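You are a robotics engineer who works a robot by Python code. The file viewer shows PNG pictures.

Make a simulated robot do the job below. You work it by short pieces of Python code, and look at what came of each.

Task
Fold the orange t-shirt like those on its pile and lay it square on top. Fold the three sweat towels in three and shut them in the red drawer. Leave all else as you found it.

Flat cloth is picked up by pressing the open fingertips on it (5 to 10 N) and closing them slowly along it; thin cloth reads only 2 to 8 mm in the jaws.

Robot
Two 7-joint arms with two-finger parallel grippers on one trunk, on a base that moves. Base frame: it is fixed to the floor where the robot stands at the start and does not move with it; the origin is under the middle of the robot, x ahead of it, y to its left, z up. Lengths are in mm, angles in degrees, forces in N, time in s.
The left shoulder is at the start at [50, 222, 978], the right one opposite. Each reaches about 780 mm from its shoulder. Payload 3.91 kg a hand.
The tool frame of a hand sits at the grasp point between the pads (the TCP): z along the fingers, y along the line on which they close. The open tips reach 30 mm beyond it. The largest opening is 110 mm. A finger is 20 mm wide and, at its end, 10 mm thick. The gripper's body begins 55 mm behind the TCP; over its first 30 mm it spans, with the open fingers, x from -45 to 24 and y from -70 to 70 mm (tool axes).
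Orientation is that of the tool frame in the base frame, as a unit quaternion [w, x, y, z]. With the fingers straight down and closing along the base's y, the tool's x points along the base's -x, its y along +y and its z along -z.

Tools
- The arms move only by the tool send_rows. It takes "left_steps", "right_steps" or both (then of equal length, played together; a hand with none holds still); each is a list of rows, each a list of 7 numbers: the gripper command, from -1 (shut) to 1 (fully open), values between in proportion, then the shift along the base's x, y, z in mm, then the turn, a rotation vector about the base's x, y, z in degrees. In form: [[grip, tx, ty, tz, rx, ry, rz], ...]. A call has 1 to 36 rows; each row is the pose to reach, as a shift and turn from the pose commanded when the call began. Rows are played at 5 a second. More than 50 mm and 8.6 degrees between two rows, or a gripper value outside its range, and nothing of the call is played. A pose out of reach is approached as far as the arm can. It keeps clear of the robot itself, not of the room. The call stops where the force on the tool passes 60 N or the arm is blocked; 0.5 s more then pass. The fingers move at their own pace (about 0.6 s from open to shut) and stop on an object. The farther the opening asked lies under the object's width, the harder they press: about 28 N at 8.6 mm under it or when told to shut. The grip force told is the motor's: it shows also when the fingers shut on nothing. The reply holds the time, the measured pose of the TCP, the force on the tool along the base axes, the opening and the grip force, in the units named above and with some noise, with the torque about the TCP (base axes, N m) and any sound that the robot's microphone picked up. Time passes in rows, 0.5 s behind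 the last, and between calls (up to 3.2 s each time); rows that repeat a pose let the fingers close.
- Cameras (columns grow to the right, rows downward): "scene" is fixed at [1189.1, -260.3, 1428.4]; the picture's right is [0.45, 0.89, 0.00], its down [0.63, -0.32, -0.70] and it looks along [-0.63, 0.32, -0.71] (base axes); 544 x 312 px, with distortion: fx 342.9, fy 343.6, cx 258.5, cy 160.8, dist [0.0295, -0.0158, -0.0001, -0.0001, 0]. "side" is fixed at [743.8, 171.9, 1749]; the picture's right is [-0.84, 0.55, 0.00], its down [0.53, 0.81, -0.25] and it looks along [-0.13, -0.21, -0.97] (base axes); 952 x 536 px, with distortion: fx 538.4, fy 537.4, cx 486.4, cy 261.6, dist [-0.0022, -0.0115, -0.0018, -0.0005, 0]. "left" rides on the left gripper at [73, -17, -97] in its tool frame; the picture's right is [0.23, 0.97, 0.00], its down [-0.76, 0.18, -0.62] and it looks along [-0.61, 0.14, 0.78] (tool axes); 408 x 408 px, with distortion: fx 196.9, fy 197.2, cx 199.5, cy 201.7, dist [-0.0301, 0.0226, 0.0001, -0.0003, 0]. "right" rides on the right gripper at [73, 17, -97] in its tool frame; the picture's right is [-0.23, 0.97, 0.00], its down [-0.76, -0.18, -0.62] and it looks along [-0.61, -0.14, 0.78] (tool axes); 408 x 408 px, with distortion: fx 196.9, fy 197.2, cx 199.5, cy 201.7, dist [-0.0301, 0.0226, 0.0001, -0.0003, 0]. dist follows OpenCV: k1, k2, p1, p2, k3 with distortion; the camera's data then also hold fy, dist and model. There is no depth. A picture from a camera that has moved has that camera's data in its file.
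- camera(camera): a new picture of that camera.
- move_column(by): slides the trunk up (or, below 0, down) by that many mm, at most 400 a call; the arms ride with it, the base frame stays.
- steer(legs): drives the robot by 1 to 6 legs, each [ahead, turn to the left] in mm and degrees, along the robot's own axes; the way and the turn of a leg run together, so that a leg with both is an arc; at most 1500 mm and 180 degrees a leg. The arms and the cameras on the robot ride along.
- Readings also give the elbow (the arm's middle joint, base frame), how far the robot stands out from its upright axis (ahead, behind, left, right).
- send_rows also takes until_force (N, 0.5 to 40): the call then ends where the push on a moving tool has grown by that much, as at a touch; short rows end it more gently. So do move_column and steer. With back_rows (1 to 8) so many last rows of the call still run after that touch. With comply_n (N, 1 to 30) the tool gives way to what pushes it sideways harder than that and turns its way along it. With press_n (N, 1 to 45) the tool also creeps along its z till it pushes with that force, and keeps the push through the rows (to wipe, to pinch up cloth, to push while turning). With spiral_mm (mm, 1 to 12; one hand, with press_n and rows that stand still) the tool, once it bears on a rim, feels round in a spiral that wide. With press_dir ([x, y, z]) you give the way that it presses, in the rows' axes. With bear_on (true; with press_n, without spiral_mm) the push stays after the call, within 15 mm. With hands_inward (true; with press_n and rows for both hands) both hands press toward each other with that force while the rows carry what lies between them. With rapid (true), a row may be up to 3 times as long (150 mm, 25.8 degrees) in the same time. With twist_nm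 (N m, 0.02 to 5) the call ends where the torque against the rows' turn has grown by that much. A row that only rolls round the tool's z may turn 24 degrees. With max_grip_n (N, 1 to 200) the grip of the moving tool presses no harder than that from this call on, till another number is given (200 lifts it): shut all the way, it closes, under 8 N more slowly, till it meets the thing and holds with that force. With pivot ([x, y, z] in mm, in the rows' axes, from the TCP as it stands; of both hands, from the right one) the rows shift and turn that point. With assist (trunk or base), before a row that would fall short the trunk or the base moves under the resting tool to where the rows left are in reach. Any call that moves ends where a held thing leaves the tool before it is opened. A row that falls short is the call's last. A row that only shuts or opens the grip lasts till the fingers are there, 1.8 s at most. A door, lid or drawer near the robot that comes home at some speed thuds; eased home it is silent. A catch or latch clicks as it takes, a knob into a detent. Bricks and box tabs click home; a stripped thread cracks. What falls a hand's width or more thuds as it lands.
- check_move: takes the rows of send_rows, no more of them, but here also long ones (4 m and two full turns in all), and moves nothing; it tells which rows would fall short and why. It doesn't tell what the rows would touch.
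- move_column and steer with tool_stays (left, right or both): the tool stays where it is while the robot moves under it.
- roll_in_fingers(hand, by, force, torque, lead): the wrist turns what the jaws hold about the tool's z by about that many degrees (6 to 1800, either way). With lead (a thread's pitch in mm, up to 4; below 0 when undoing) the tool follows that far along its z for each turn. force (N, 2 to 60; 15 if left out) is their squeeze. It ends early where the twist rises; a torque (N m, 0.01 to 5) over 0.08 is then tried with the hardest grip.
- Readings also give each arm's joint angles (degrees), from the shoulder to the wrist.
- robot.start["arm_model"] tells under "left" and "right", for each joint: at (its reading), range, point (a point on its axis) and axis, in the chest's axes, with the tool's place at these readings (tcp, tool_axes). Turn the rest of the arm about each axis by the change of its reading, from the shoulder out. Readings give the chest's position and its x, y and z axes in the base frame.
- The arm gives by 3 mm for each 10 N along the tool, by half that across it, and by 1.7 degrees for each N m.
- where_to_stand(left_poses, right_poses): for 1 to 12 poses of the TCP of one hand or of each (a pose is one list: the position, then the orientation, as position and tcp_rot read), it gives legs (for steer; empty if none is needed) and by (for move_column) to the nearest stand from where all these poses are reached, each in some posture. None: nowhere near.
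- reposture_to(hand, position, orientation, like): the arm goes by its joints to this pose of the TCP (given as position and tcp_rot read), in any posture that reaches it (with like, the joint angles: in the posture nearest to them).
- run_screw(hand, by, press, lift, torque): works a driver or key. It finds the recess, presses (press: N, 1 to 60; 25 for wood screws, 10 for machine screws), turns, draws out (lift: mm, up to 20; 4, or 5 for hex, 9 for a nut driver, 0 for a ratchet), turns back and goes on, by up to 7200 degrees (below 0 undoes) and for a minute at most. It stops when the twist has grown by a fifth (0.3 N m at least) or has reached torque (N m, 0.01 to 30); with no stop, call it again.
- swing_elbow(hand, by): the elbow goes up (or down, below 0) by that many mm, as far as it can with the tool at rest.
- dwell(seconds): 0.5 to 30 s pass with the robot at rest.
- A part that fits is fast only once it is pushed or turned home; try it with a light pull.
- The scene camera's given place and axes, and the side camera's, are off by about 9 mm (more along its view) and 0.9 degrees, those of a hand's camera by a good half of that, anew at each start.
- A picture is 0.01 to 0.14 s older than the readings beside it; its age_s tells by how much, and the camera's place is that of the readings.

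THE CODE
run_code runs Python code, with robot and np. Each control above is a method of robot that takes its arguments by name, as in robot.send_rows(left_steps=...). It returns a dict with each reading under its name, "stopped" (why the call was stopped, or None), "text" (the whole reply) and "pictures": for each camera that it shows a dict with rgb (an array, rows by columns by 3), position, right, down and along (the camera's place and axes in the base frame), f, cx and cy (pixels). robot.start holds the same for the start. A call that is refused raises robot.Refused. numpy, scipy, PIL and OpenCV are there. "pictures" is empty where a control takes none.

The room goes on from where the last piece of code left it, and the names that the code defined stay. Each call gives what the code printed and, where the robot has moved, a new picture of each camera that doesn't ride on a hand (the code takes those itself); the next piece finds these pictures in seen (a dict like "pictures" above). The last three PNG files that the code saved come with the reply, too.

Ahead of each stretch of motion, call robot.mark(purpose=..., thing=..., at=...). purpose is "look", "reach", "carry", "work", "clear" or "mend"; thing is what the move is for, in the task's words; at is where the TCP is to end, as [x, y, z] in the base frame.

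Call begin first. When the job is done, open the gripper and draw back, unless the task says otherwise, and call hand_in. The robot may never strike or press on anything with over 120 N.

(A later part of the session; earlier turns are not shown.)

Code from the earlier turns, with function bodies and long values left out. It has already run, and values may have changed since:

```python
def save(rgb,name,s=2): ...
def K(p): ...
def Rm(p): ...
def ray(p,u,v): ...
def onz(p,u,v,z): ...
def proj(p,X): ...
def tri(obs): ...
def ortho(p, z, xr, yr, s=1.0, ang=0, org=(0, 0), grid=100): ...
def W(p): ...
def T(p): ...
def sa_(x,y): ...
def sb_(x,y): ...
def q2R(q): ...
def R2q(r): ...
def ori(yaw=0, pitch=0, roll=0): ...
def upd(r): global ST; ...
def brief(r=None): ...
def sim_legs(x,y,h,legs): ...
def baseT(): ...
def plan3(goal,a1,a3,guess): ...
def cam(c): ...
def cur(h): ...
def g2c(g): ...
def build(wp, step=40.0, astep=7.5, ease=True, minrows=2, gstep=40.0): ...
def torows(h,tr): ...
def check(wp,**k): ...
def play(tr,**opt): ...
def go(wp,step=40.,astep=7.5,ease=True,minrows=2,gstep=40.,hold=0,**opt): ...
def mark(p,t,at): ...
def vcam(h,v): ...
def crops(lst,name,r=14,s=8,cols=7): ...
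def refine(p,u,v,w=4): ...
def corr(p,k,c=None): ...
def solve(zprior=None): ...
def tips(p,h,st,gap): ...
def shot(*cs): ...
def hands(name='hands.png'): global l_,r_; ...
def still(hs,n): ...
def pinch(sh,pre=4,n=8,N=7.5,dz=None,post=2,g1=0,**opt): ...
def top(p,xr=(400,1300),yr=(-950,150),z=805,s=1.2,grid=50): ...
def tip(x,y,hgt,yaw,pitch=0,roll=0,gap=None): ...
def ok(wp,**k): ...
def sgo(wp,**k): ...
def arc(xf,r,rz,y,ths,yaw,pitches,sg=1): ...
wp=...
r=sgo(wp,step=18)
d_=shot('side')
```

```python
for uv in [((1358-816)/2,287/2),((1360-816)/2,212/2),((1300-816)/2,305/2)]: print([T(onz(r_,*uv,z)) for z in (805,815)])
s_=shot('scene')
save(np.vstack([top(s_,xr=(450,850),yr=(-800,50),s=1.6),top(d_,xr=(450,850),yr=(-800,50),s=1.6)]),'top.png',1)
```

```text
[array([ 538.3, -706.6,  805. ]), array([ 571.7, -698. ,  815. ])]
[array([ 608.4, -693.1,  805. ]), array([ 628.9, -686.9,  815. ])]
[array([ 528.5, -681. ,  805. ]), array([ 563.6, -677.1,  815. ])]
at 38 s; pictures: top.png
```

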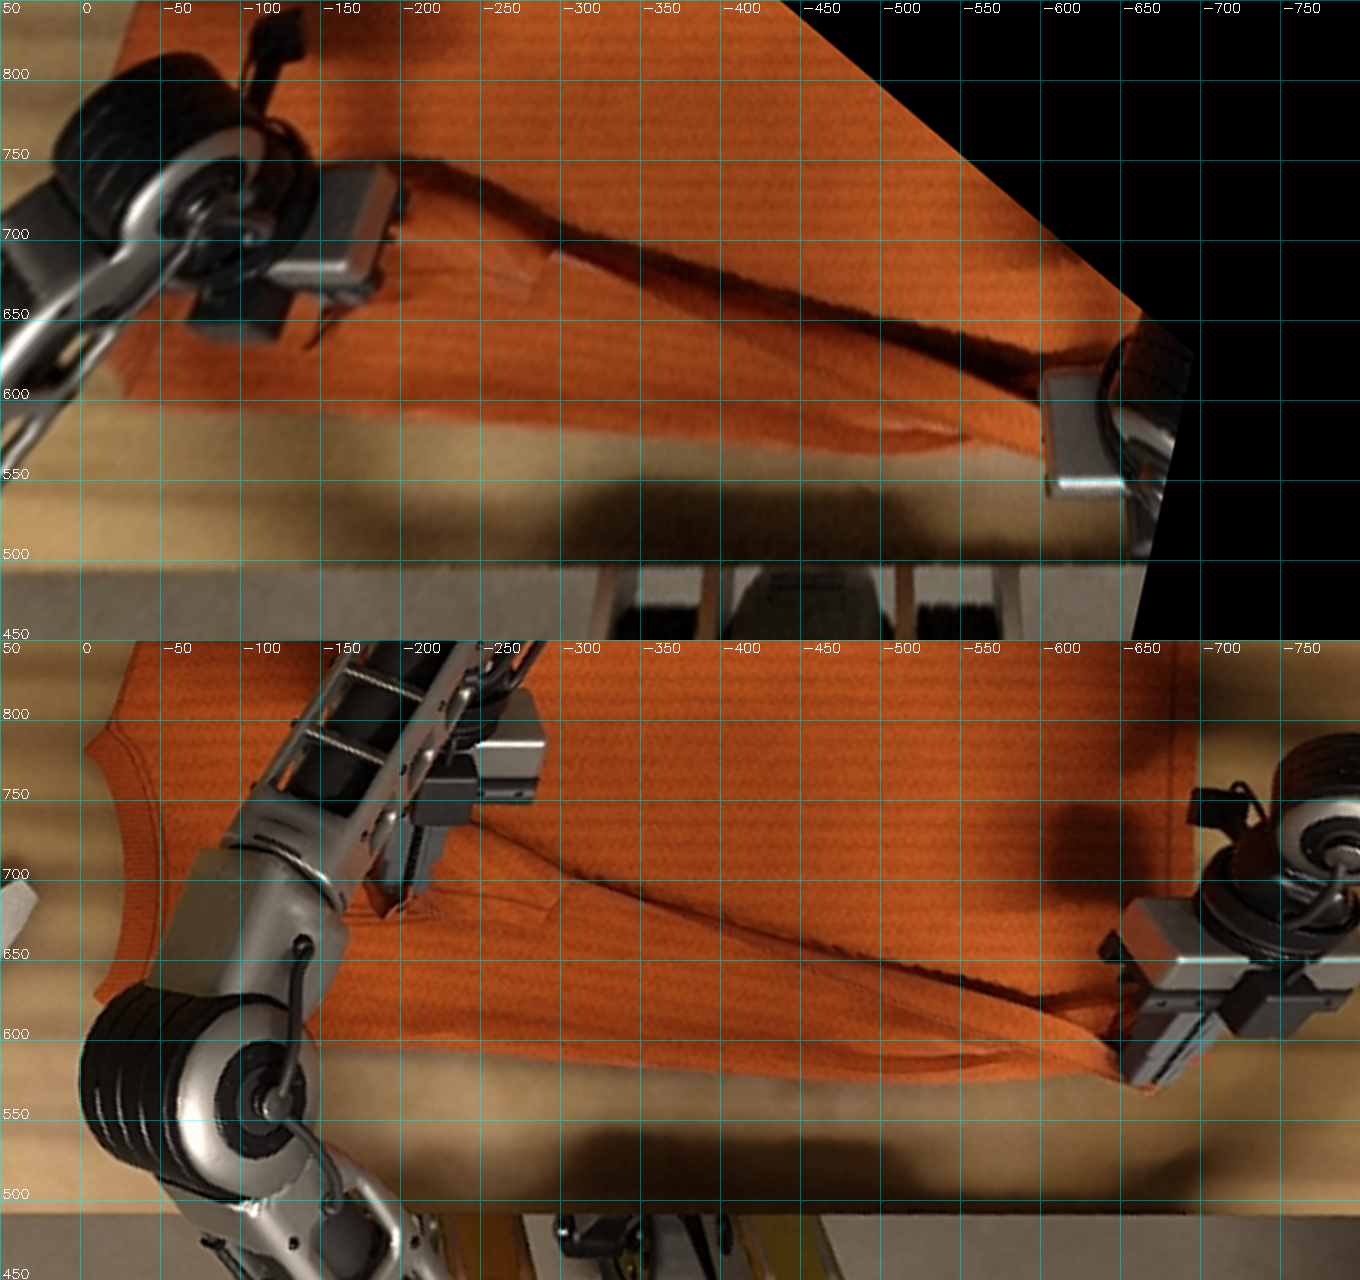

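```python
wp={'left':[tip(660,-192,115,180,-36),tip(590,-192,168,180,-28),tip(545,-192,150,180,-28),tip(610,-192,105,180,-38),tip(672,-192,58,180,-45),tip(706,-192,22,180,-48)],
    'right':[tip(580,-642,52,-180,-44),tip(562,-642,70,-180,-40),tip(535,-642,62,-180,-40),tip(552,-642,48,-180,-44),tip(574,-642,34,-180,-47),tip(586,-642,22,-180,-48)]}
mark('mend','orange t-shirt',wp['left'][-1])
r=sgo(wp,step=28)
hands();d_,s_=shot('side','scene')
save(np.vstack([top(s_,xr=(450,850),yr=(-800,50),s=1.6),top(d_,xr=(450,850),yr=(-800,50),s=1.6)]),'top.png',1)
```

```text
18 rows: every row is in reach
t=42.3 stopped=None
 left: T=[ 729.2 -191.5  844.3] F=[ 1.6 -0.8  1.5] gap=4.5 gf=27.2 q=[113, 38, -128, 83, -40, 110, 36] elb=[ 637.  -47. 1062.]
 right: T=[ 608.2 -641.7  844.4] F=[-0.1 -0.2  2.6] gap=3.7 gf=28.0 q=[118, 47, -125, 116, -38, 96, 56] elb=[ 600. -869. 1067.]
 base T=[ 355.7 -434.4] hd=0.1 chest z=976.9 out=[570.0, 290.0, 470.0, 500.0]
at 43 s; pictures: scene, side, hands.png, top.png
```

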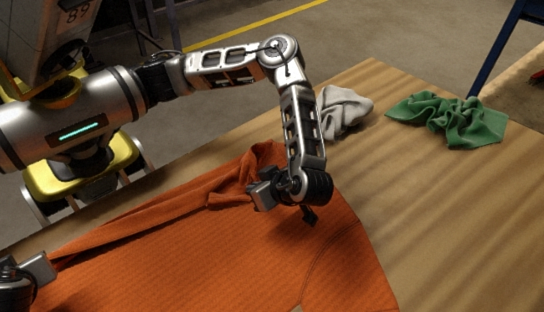

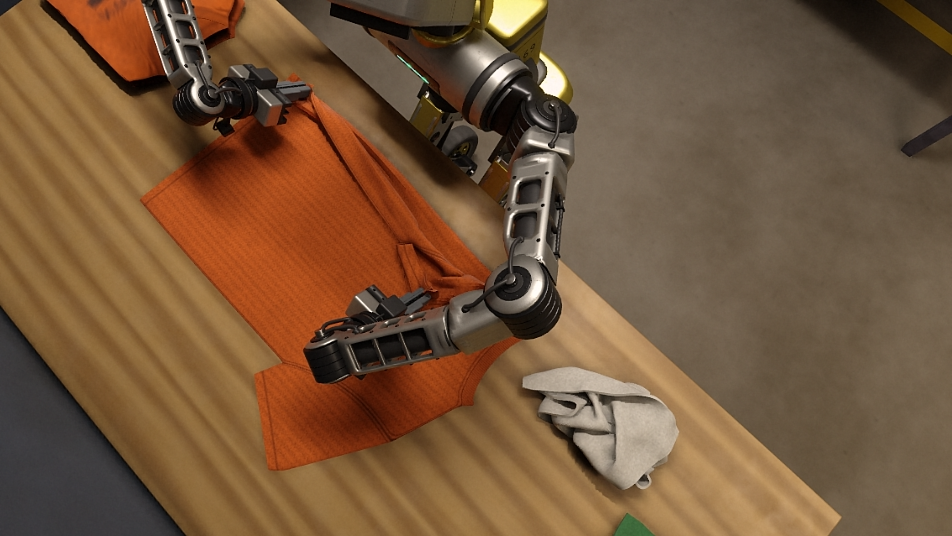

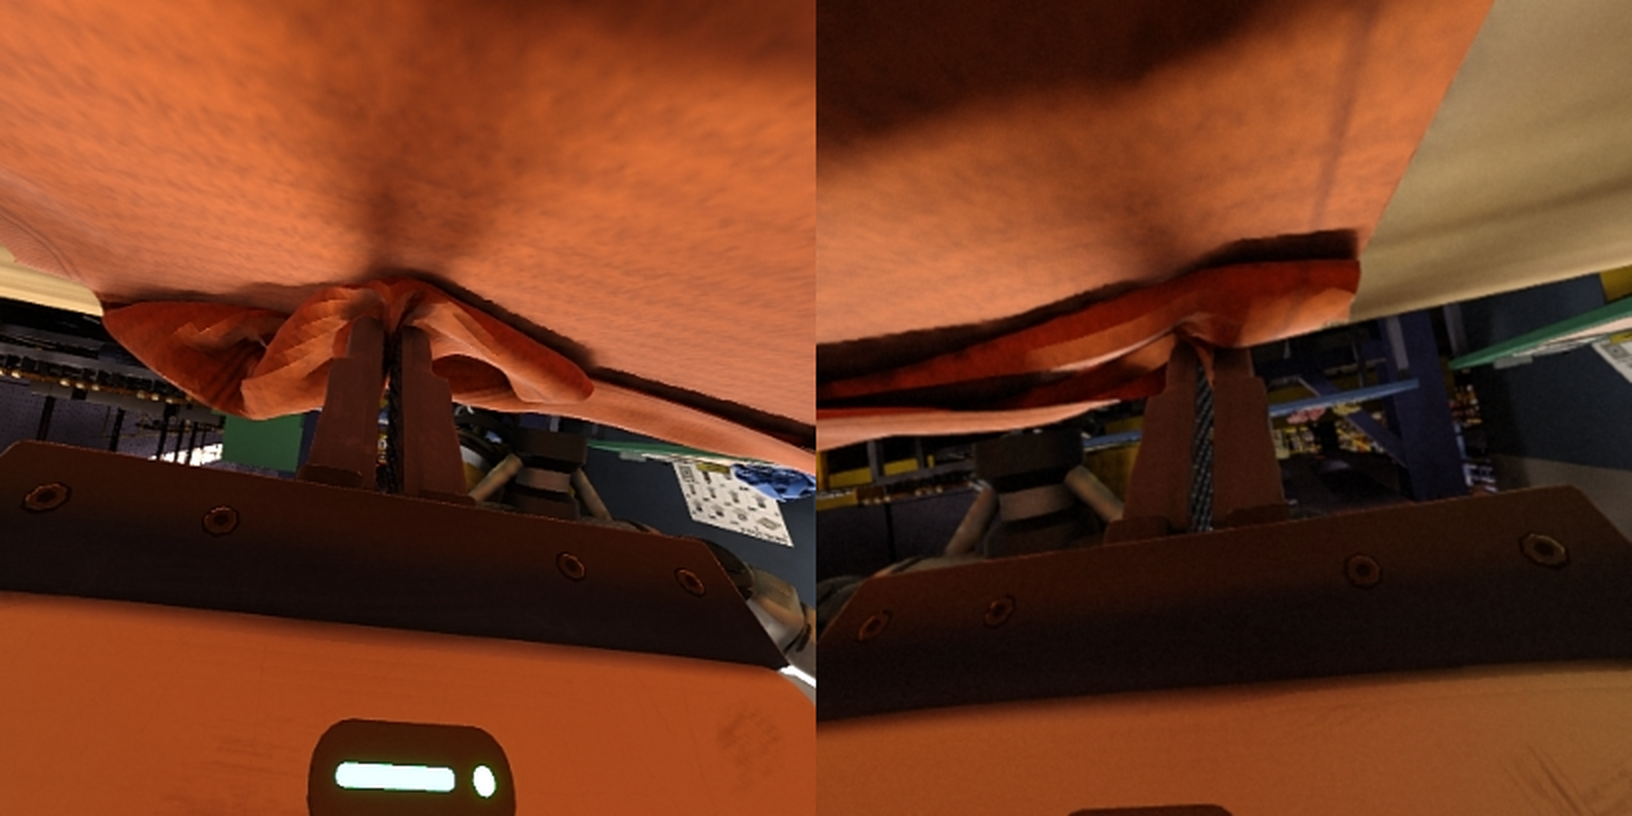

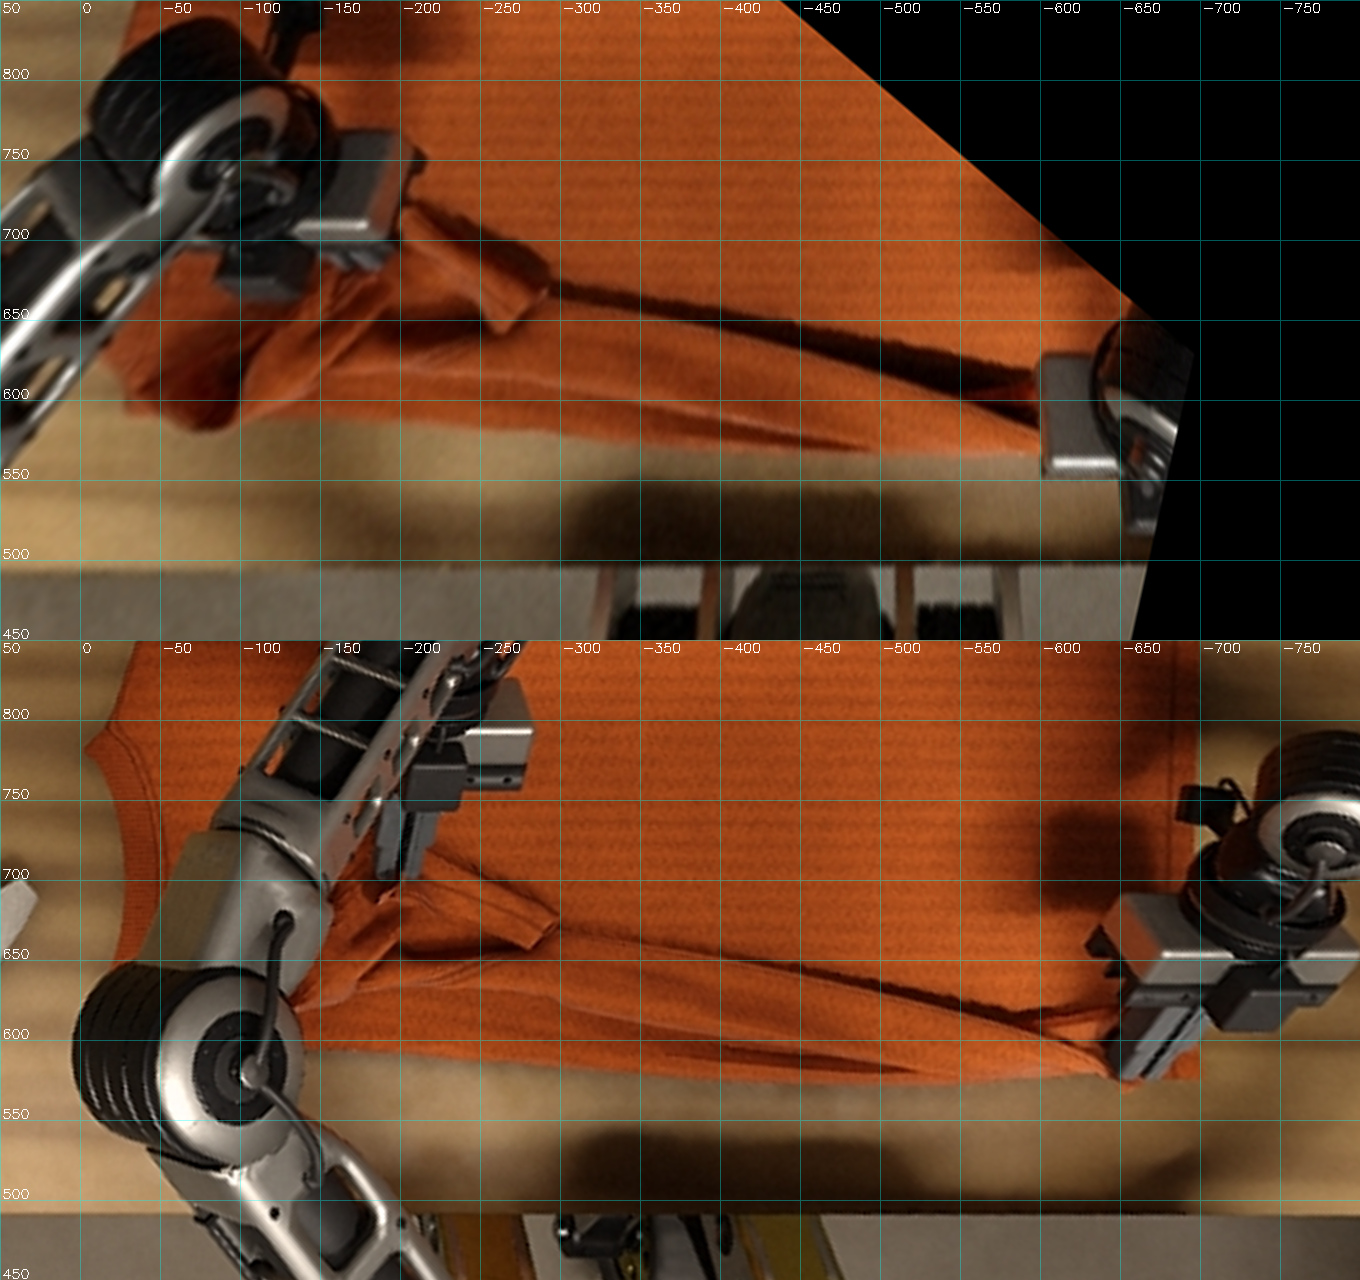

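```python
wp={'left':[tip(680,-192,110,180,-36),tip(610,-192,195,180,-28),tip(535,-192,206,180,-32)],
    'right':[tip(578,-642,55,-180,-44),tip(560,-642,88,-180,-38),tip(522,-642,88,-180,-38)]}
mark('mend','orange t-shirt',wp['left'][-1])
r=sgo(wp,step=30)
hands();d_,s_=shot('side','scene')
save(np.vstack([top(s_,xr=(450,850),yr=(-800,50),s=1.6),top(d_,xr=(450,850),yr=(-800,50),s=1.6)]),'top.png',1)
```

```text
11 rows: every row is in reach
t=45.4 stopped=None
 left: T=[ 549.9 -192.3 1033.2] F=[ 1.3 -0.4  0.4] gap=4.5 gf=27.6 q=[166, 56, -131, 120, -19, 115, 60] elb=[ 463.   22. 1147.]
 right: T=[ 540.5 -642.1  913.4] F=[ 1.3 -1.9  0.9] gap=3.7 gf=28.2 q=[136, 57, -120, 134, -31, 96, 68] elb=[ 537. -902. 1096.]
 base T=[ 355.7 -434.4] hd=0.1 chest z=977.6 out=[360.0, 290.0, 530.0, 530.0]
at 46 s; pictures: scene, side, hands.png, top.png
```

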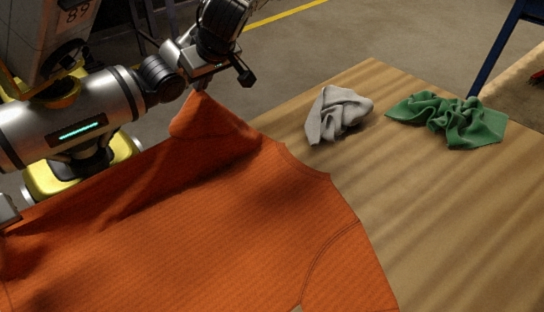

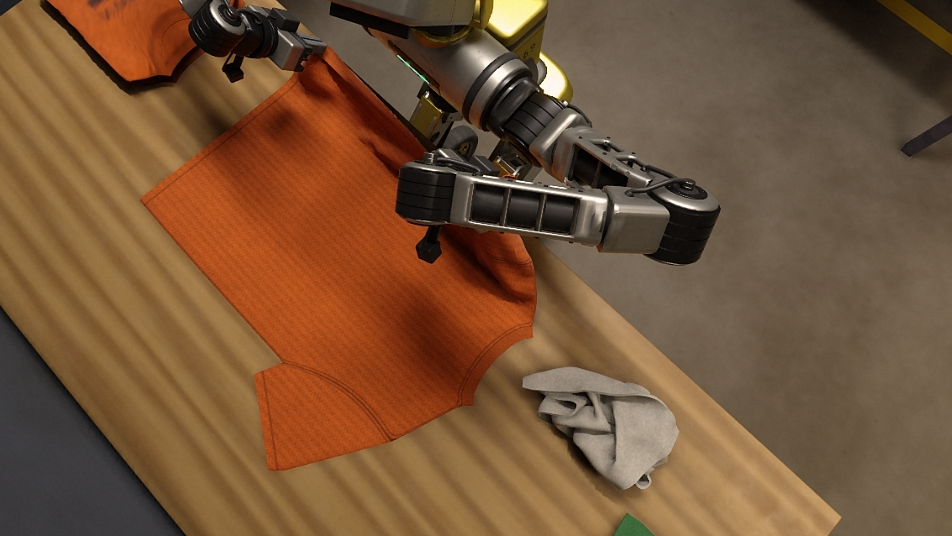

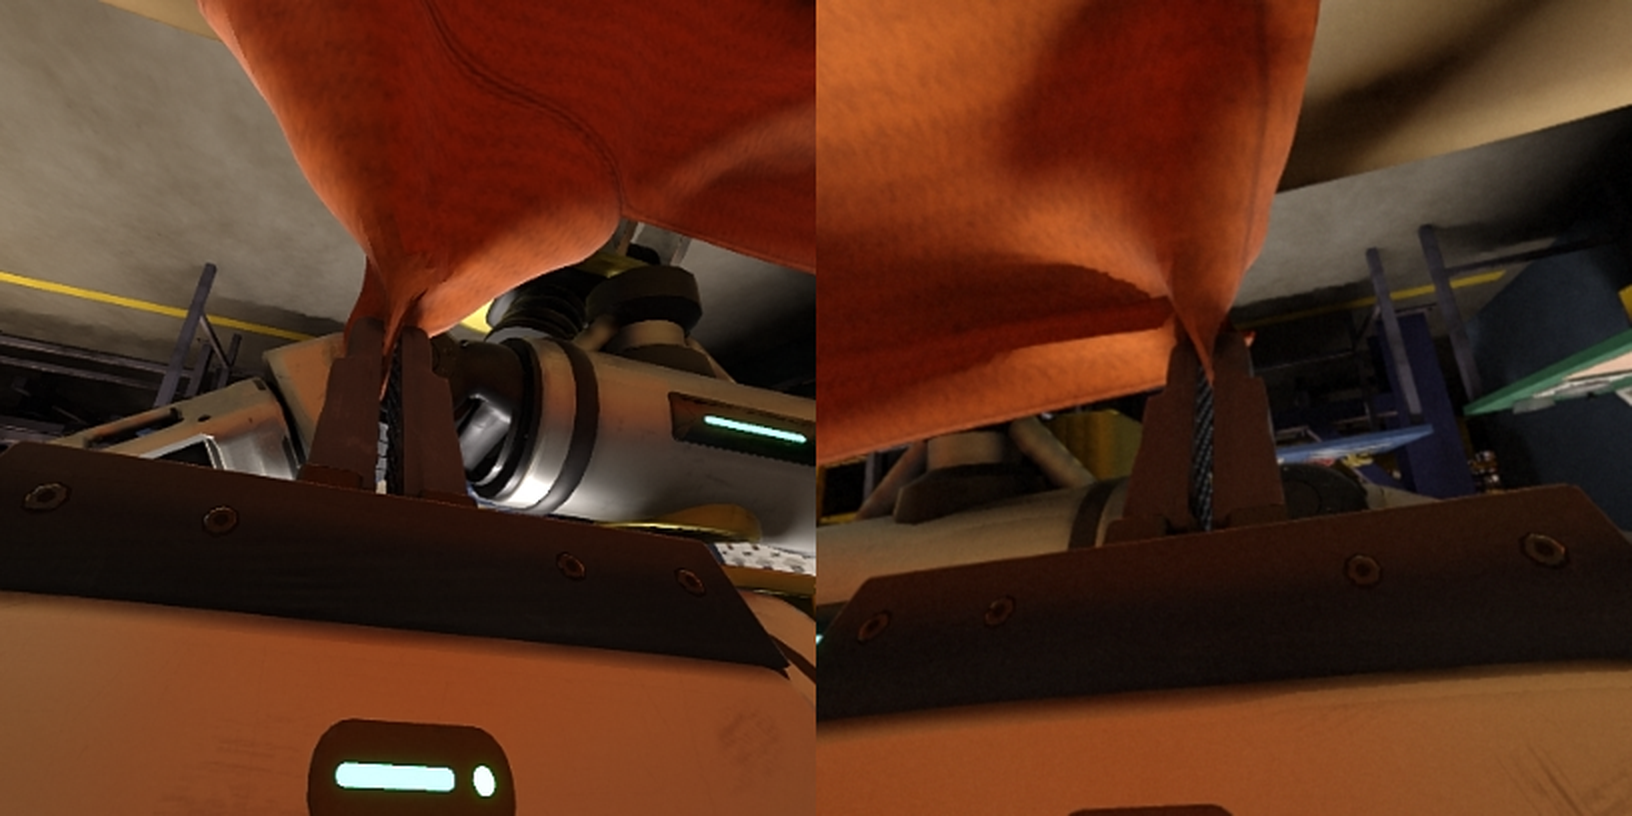

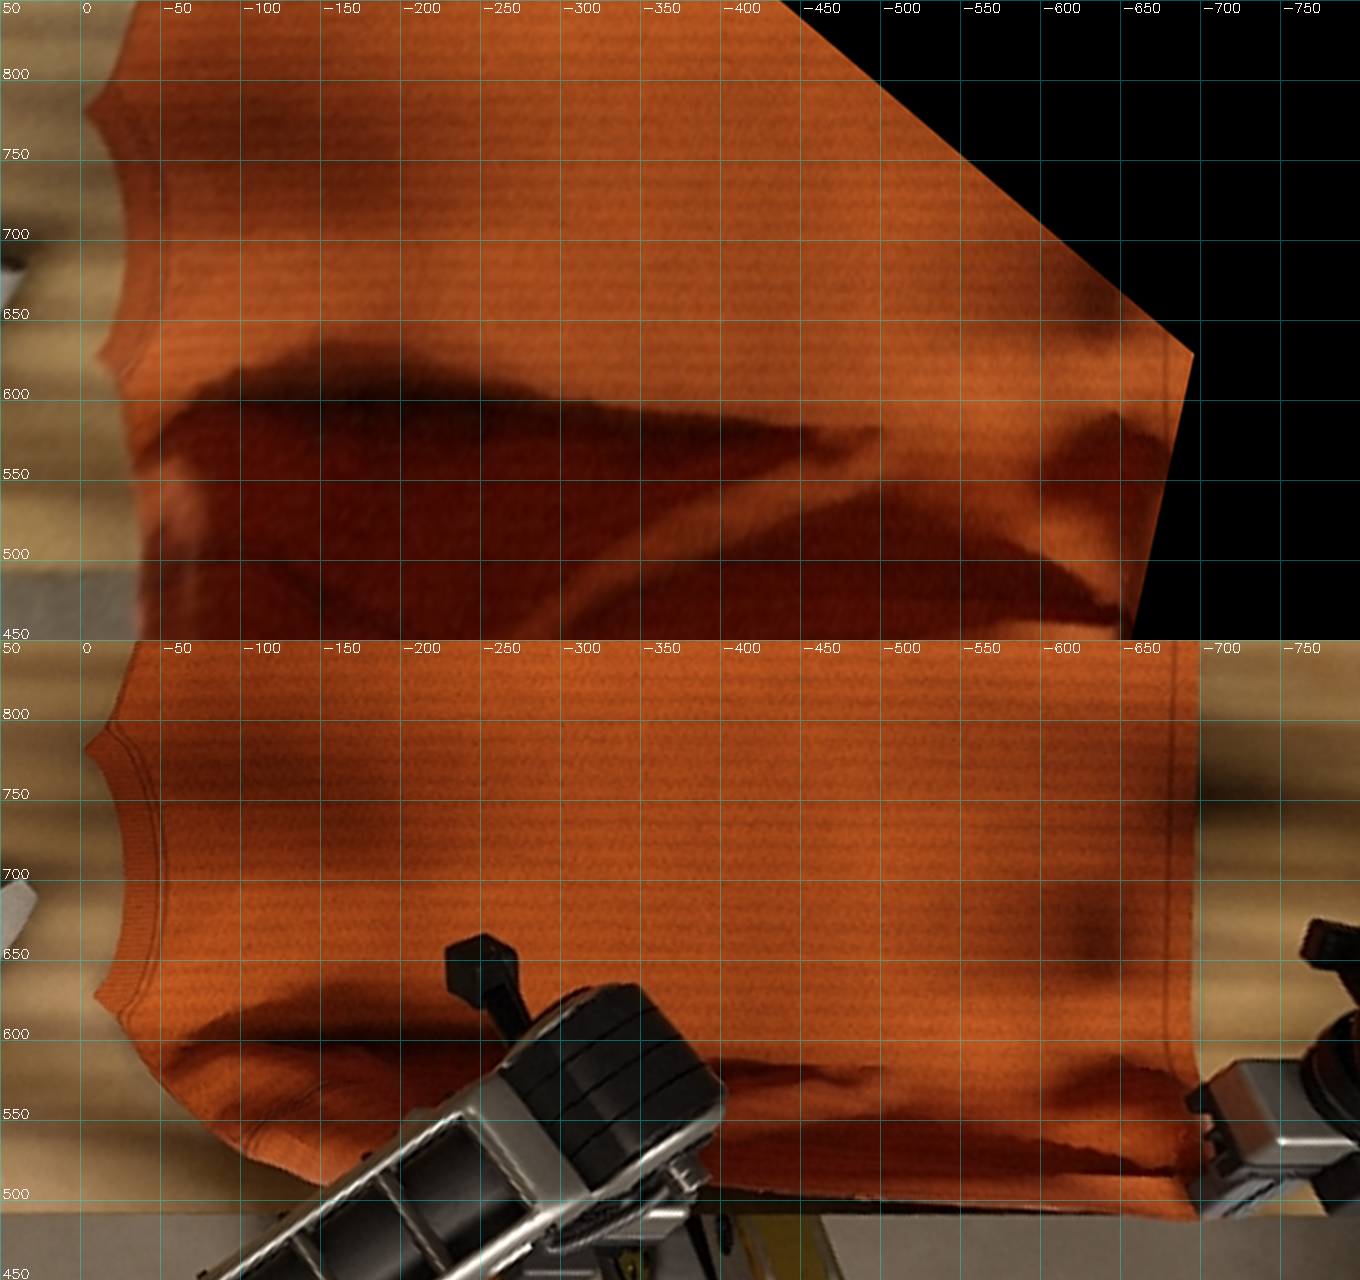

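```python
wp={'left':[tip(536,-192,168,180,-32),tip(600,-192,158,180,-36),tip(672,-192,98,180,-42),tip(718,-192,24,180,-48)],
    'right':[tip(524,-640,66,-190,-38,3),tip(560,-634,66,-208,-38,10),tip(590,-626,46,-226,-38,17),tip(604,-620,22,-240,-38,22)]}
mark('work','orange t-shirt',wp['left'][-1])
r=sgo(wp,step=26)
def view(xr=(450,850),yr=(-800,50),s=1.6):
    global d_,s_
    hands();d_,s_=shot('side','scene')
    save(np.vstack([top(s_,xr=xr,yr=yr,s=s),top(d_,xr=xr,yr=yr,s=s)]),'top.png',1)
view()
```

```text
13 rows: every row is in reach
t=49.1 stopped=None
 left: T=[ 740.4 -191.7  845.6] F=[0.2 0.2 3.2] gap=4.5 gf=28.0 q=[112, 36, -128, 80, -40, 111, 34] elb=[ 643.  -55. 1060.]
 right: T=[ 622.5 -628.5  845.8] F=[ 0.2 -0.2  1.9] gap=3.6 gf=27.8 q=[119, 58, -123, 119, -38, 86, 101] elb=[ 563. -904. 1052.]
 base T=[ 355.7 -434.4] hd=0.1 chest z=977.3 out=[580.0, 290.0, 460.0, 540.0]
at 49 s; pictures: scene, side, hands.png, top.png
```

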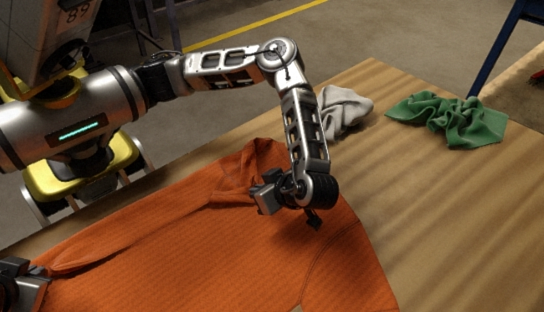

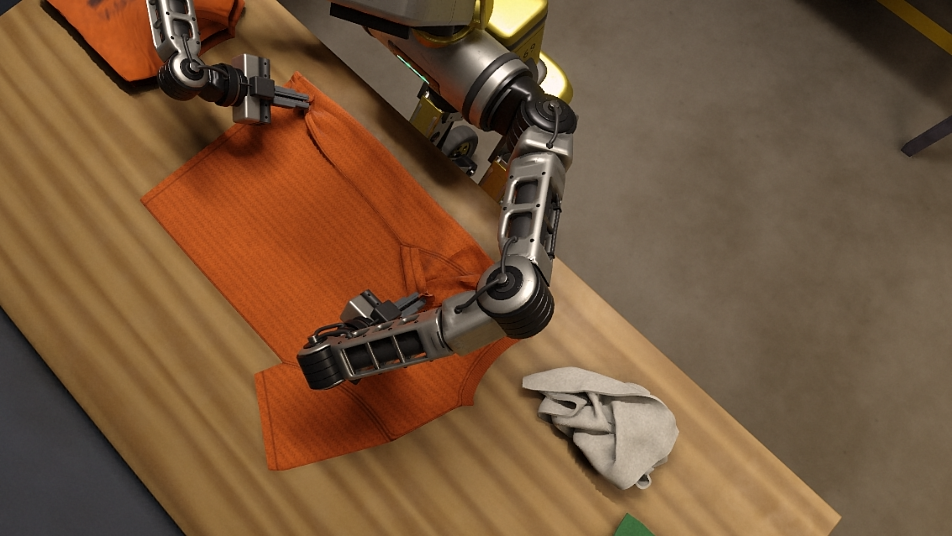

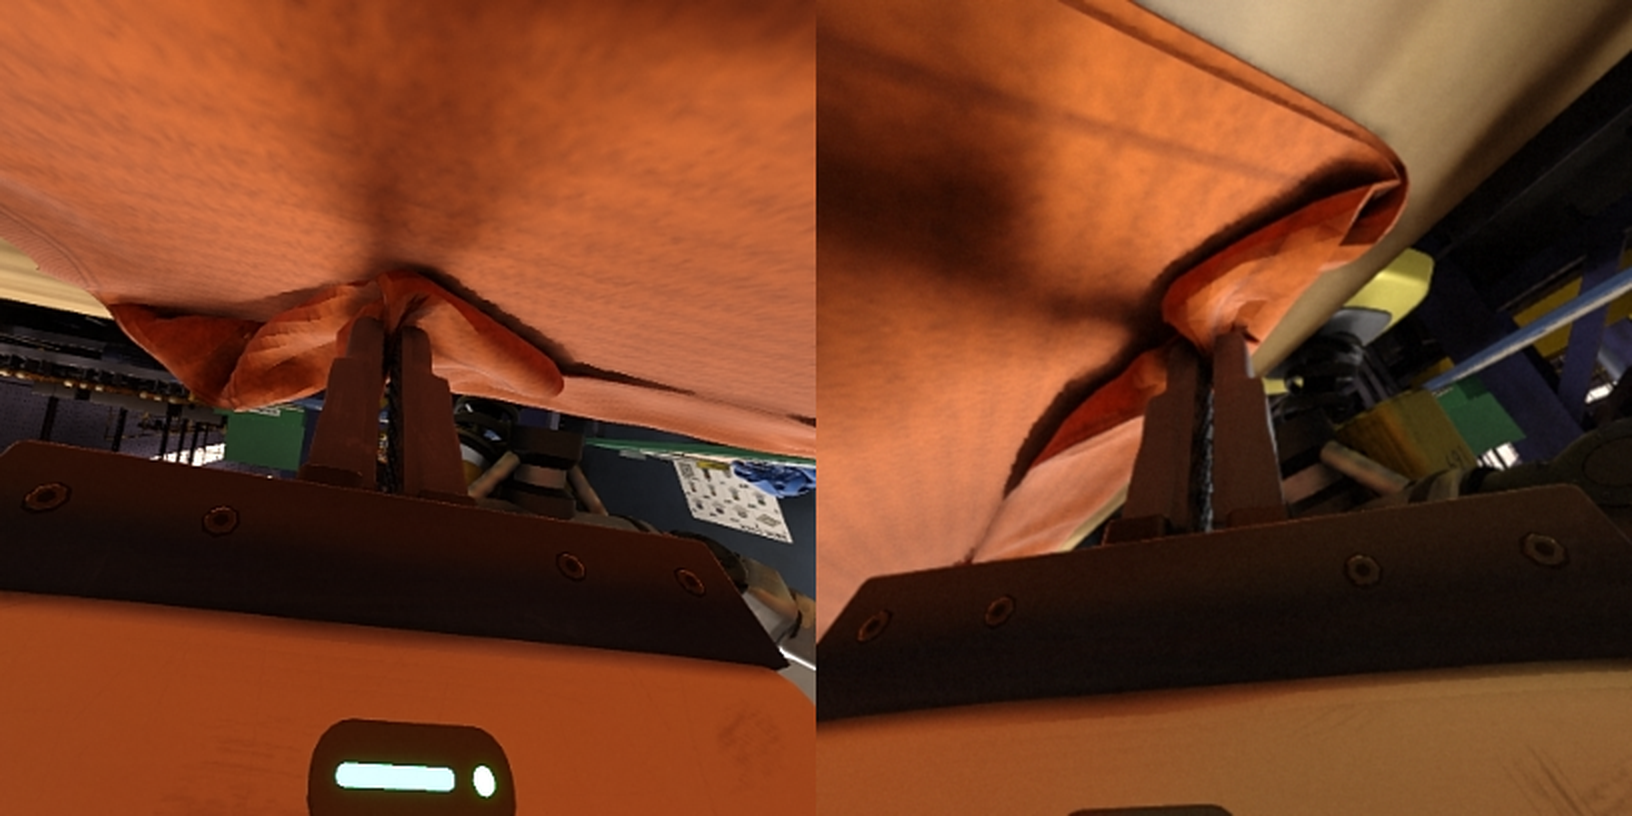

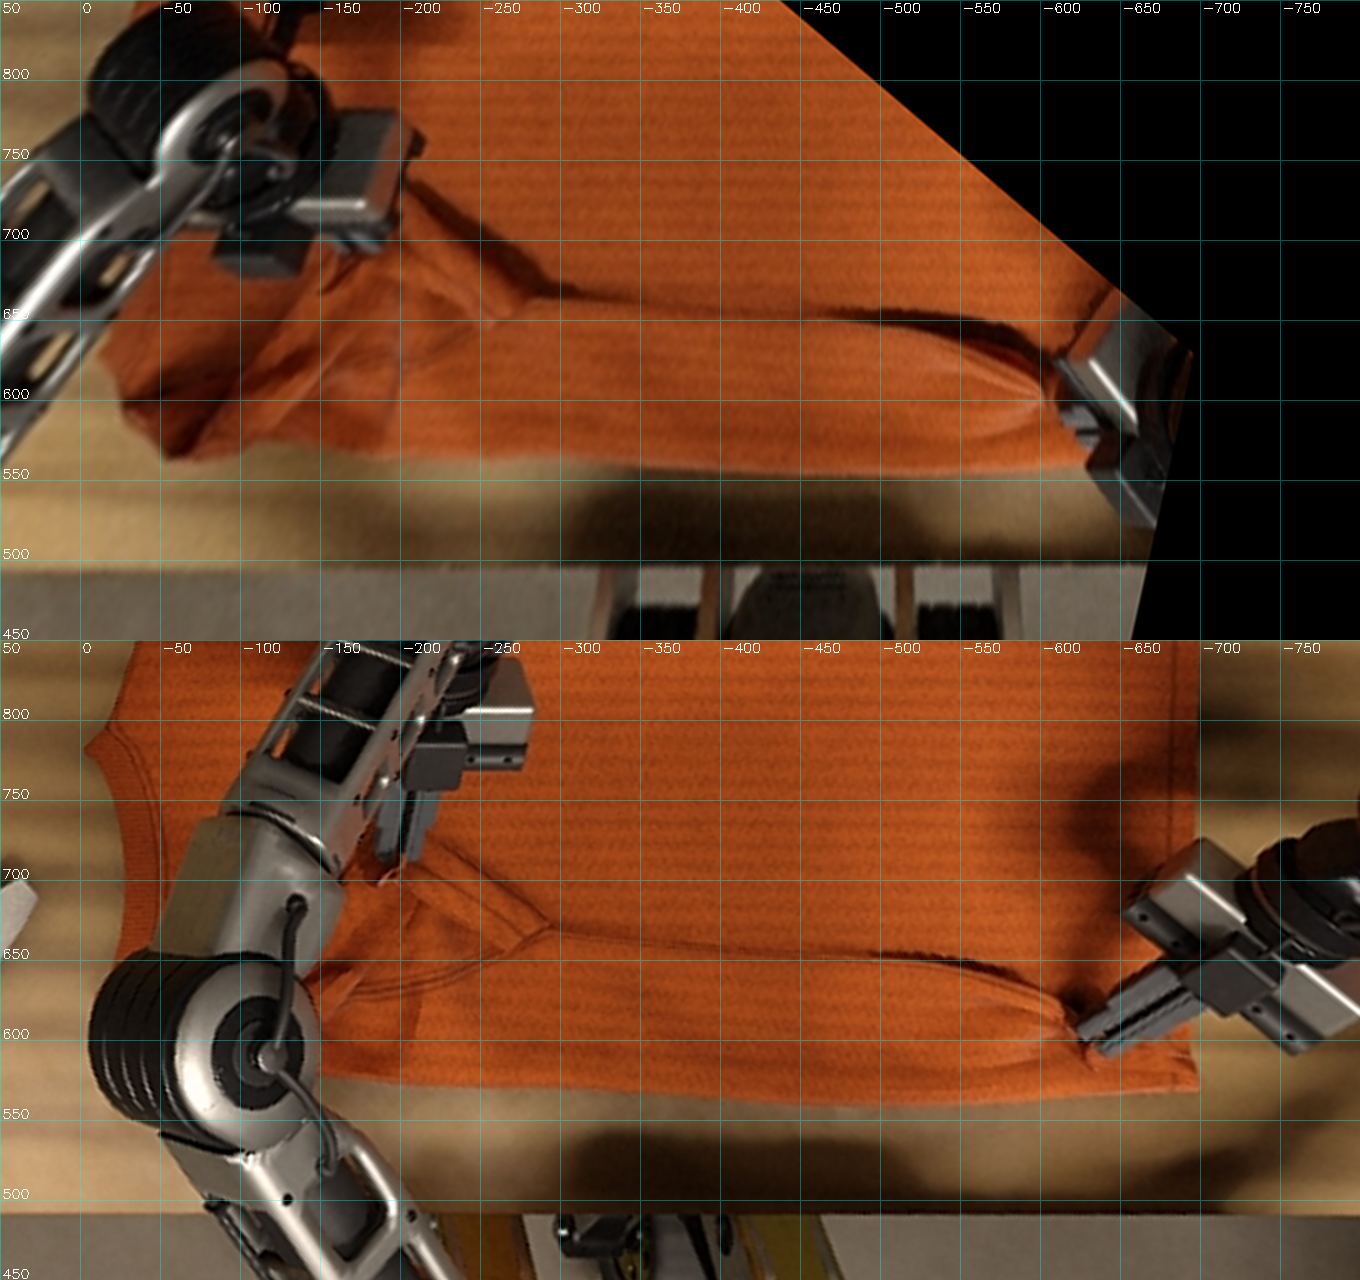

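```python
wp={'left':[tip(742,-200,20,180,-48)],'right':[tip(613,-624,20,-240,-38,22)]}
mark('work','orange t-shirt',wp['left'][-1])
r=sgo(wp,step=14)
view()
```

```text
3 rows: every row is in reach
t=50.0 stopped=None
 left: T=[ 764.4 -200.3  842.8] F=[-0.8  0.3  3.4] gap=4.5 gf=27.5 q=[109, 31, -127, 72, -41, 113, 32] elb=[ 658.  -75. 1053.]
 right: T=[ 631.1 -633.3  843.7] F=[-0.3 -1.1  1.6] gap=3.6 gf=28.1 q=[118, 57, -123, 116, -38, 87, 99] elb=[ 566. -903. 1050.]
 base T=[ 355.7 -434.4] hd=0.1 chest z=977.3 out=[600.0, 290.0, 440.0, 540.0]
at 50 s; pictures: scene, side, hands.png, top.png
```

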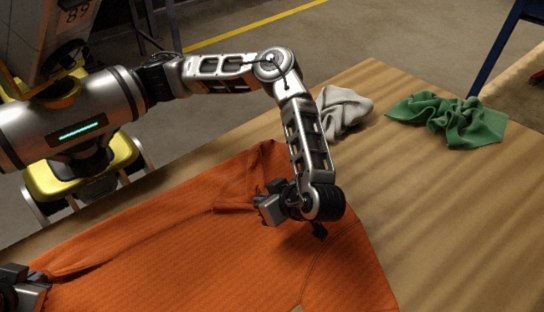

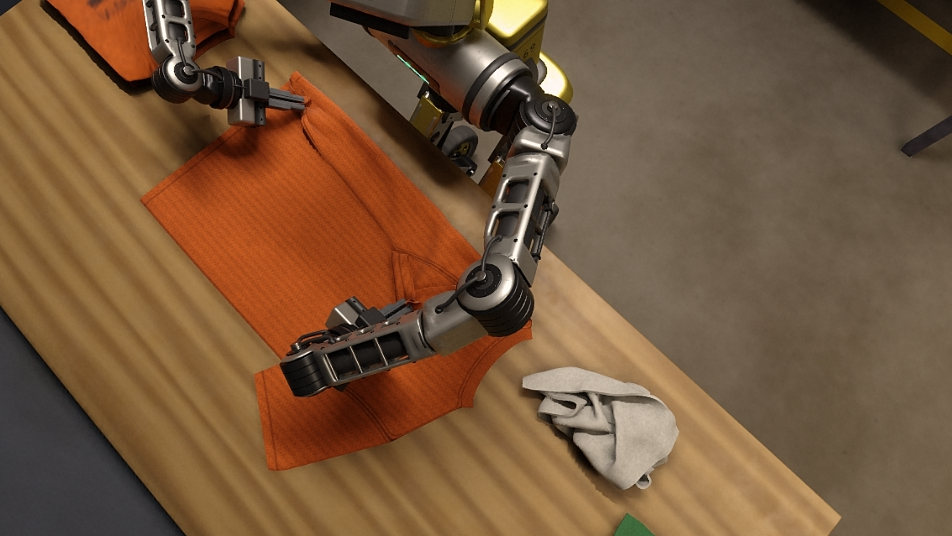

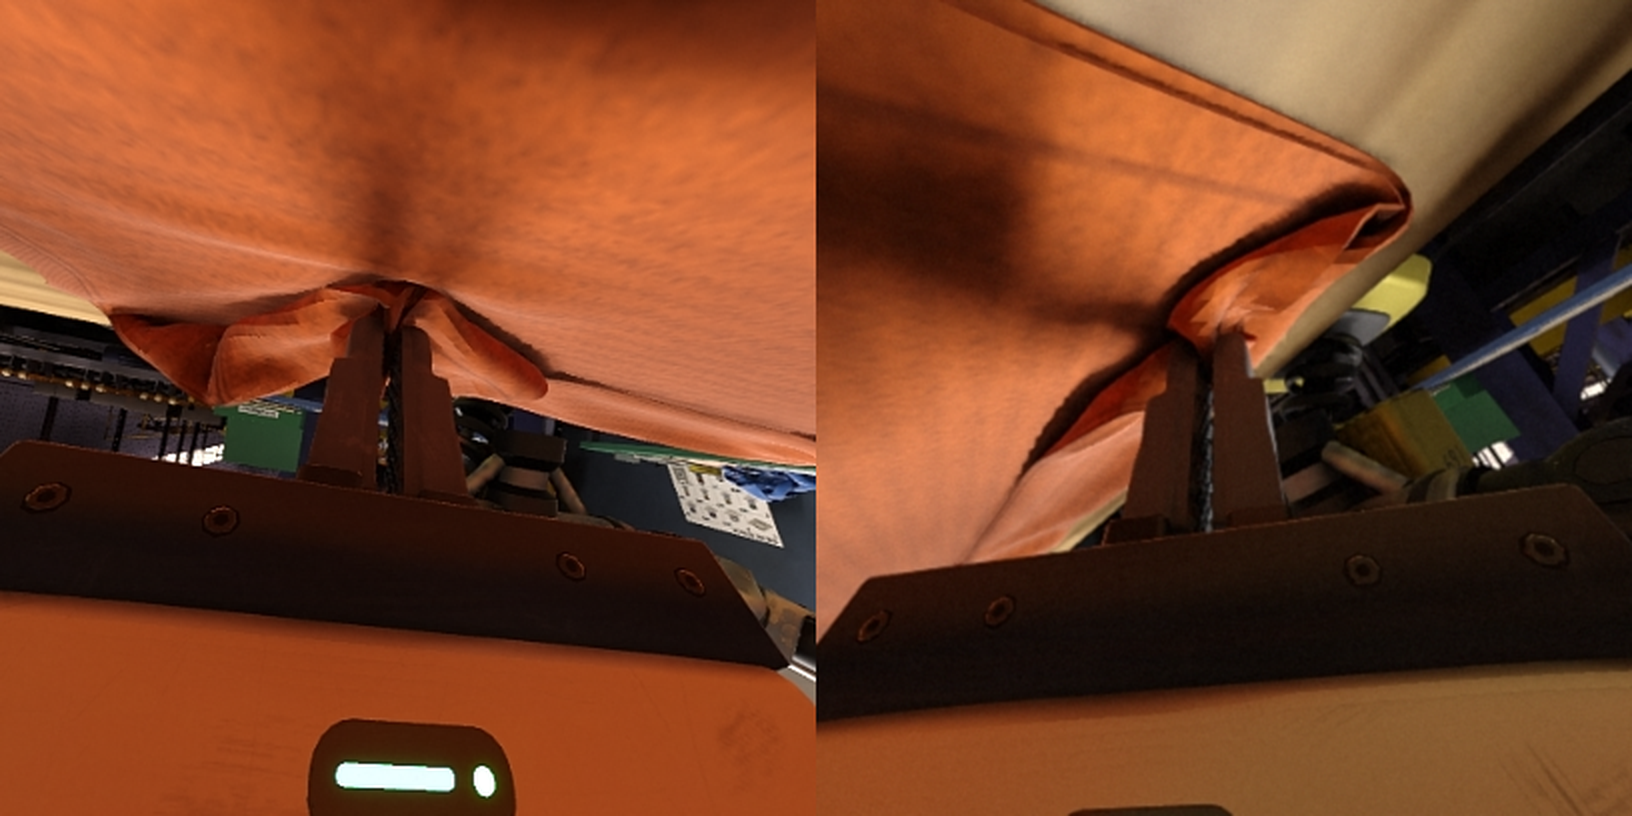

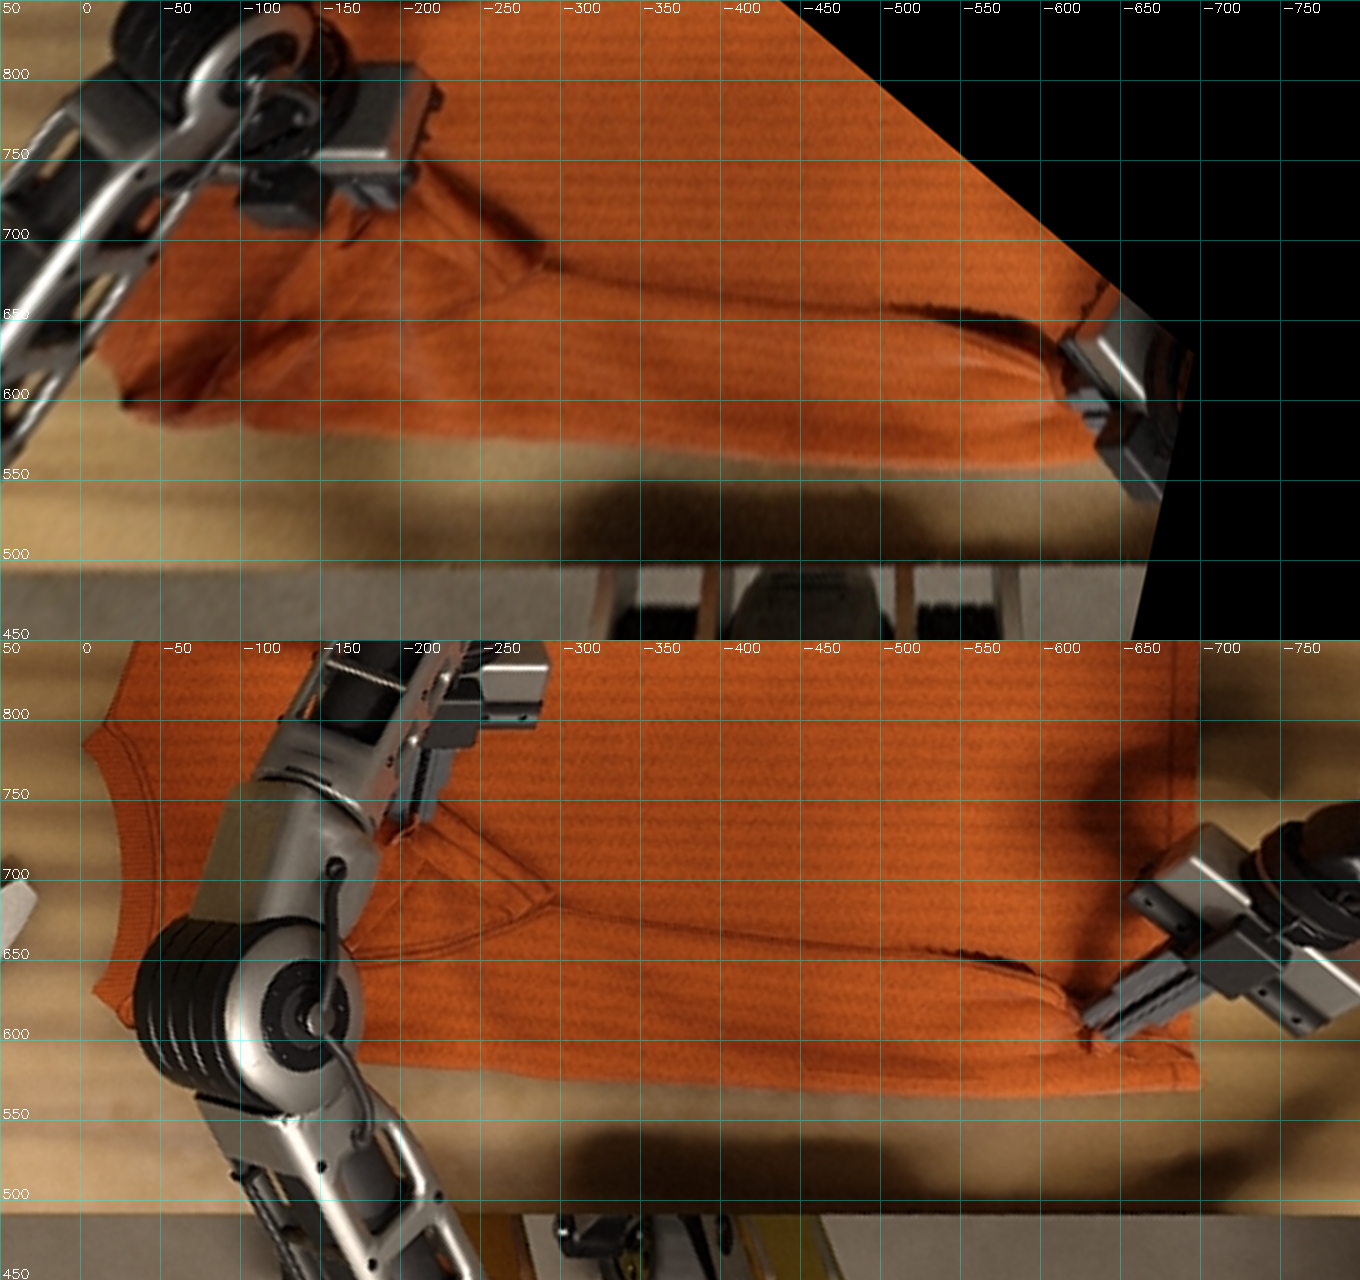

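```python
wp={'left':[tip(744,-200,24,180,-48,0,30),tip(800,-198,30,180,-40,0,40),tip(880,-195,75,180,-5,0,40)],
    'right':[tip(615,-625,23,-240,-38,22,30),tip(660,-650,28,-236,-32,18,40),tip(760,-660,75,-215,-5,4,40)]}
mark('clear','orange t-shirt',wp['left'][-1])
r=sgo(wp,step=28,gstep=12)
view(xr=(500,950))
```

```text
11 rows: every row is in reach
t=53.3 stopped=None
 left: T=[ 883.4 -195.2  907.2] F=[-0.7  0.2 -1.6] gap=39.2 gf=0.0 q=[121, 31, -124, 68, -57, 91, 28] elb=[ 638.  -76. 1105.]
 right: T=[ 762.7 -662.   907.2] F=[-2.1  0.1  0.1] gap=40.0 gf=0.1 q=[128, 50, -116, 104, -60, 89, 83] elb=[ 574. -878. 1096.]
 base T=[ 355.7 -434.4] hd=0.1 chest z=977.6 out=[640.0, 290.0, 440.0, 510.0]
at 53 s; pictures: scene, side, hands.png, top.png
```

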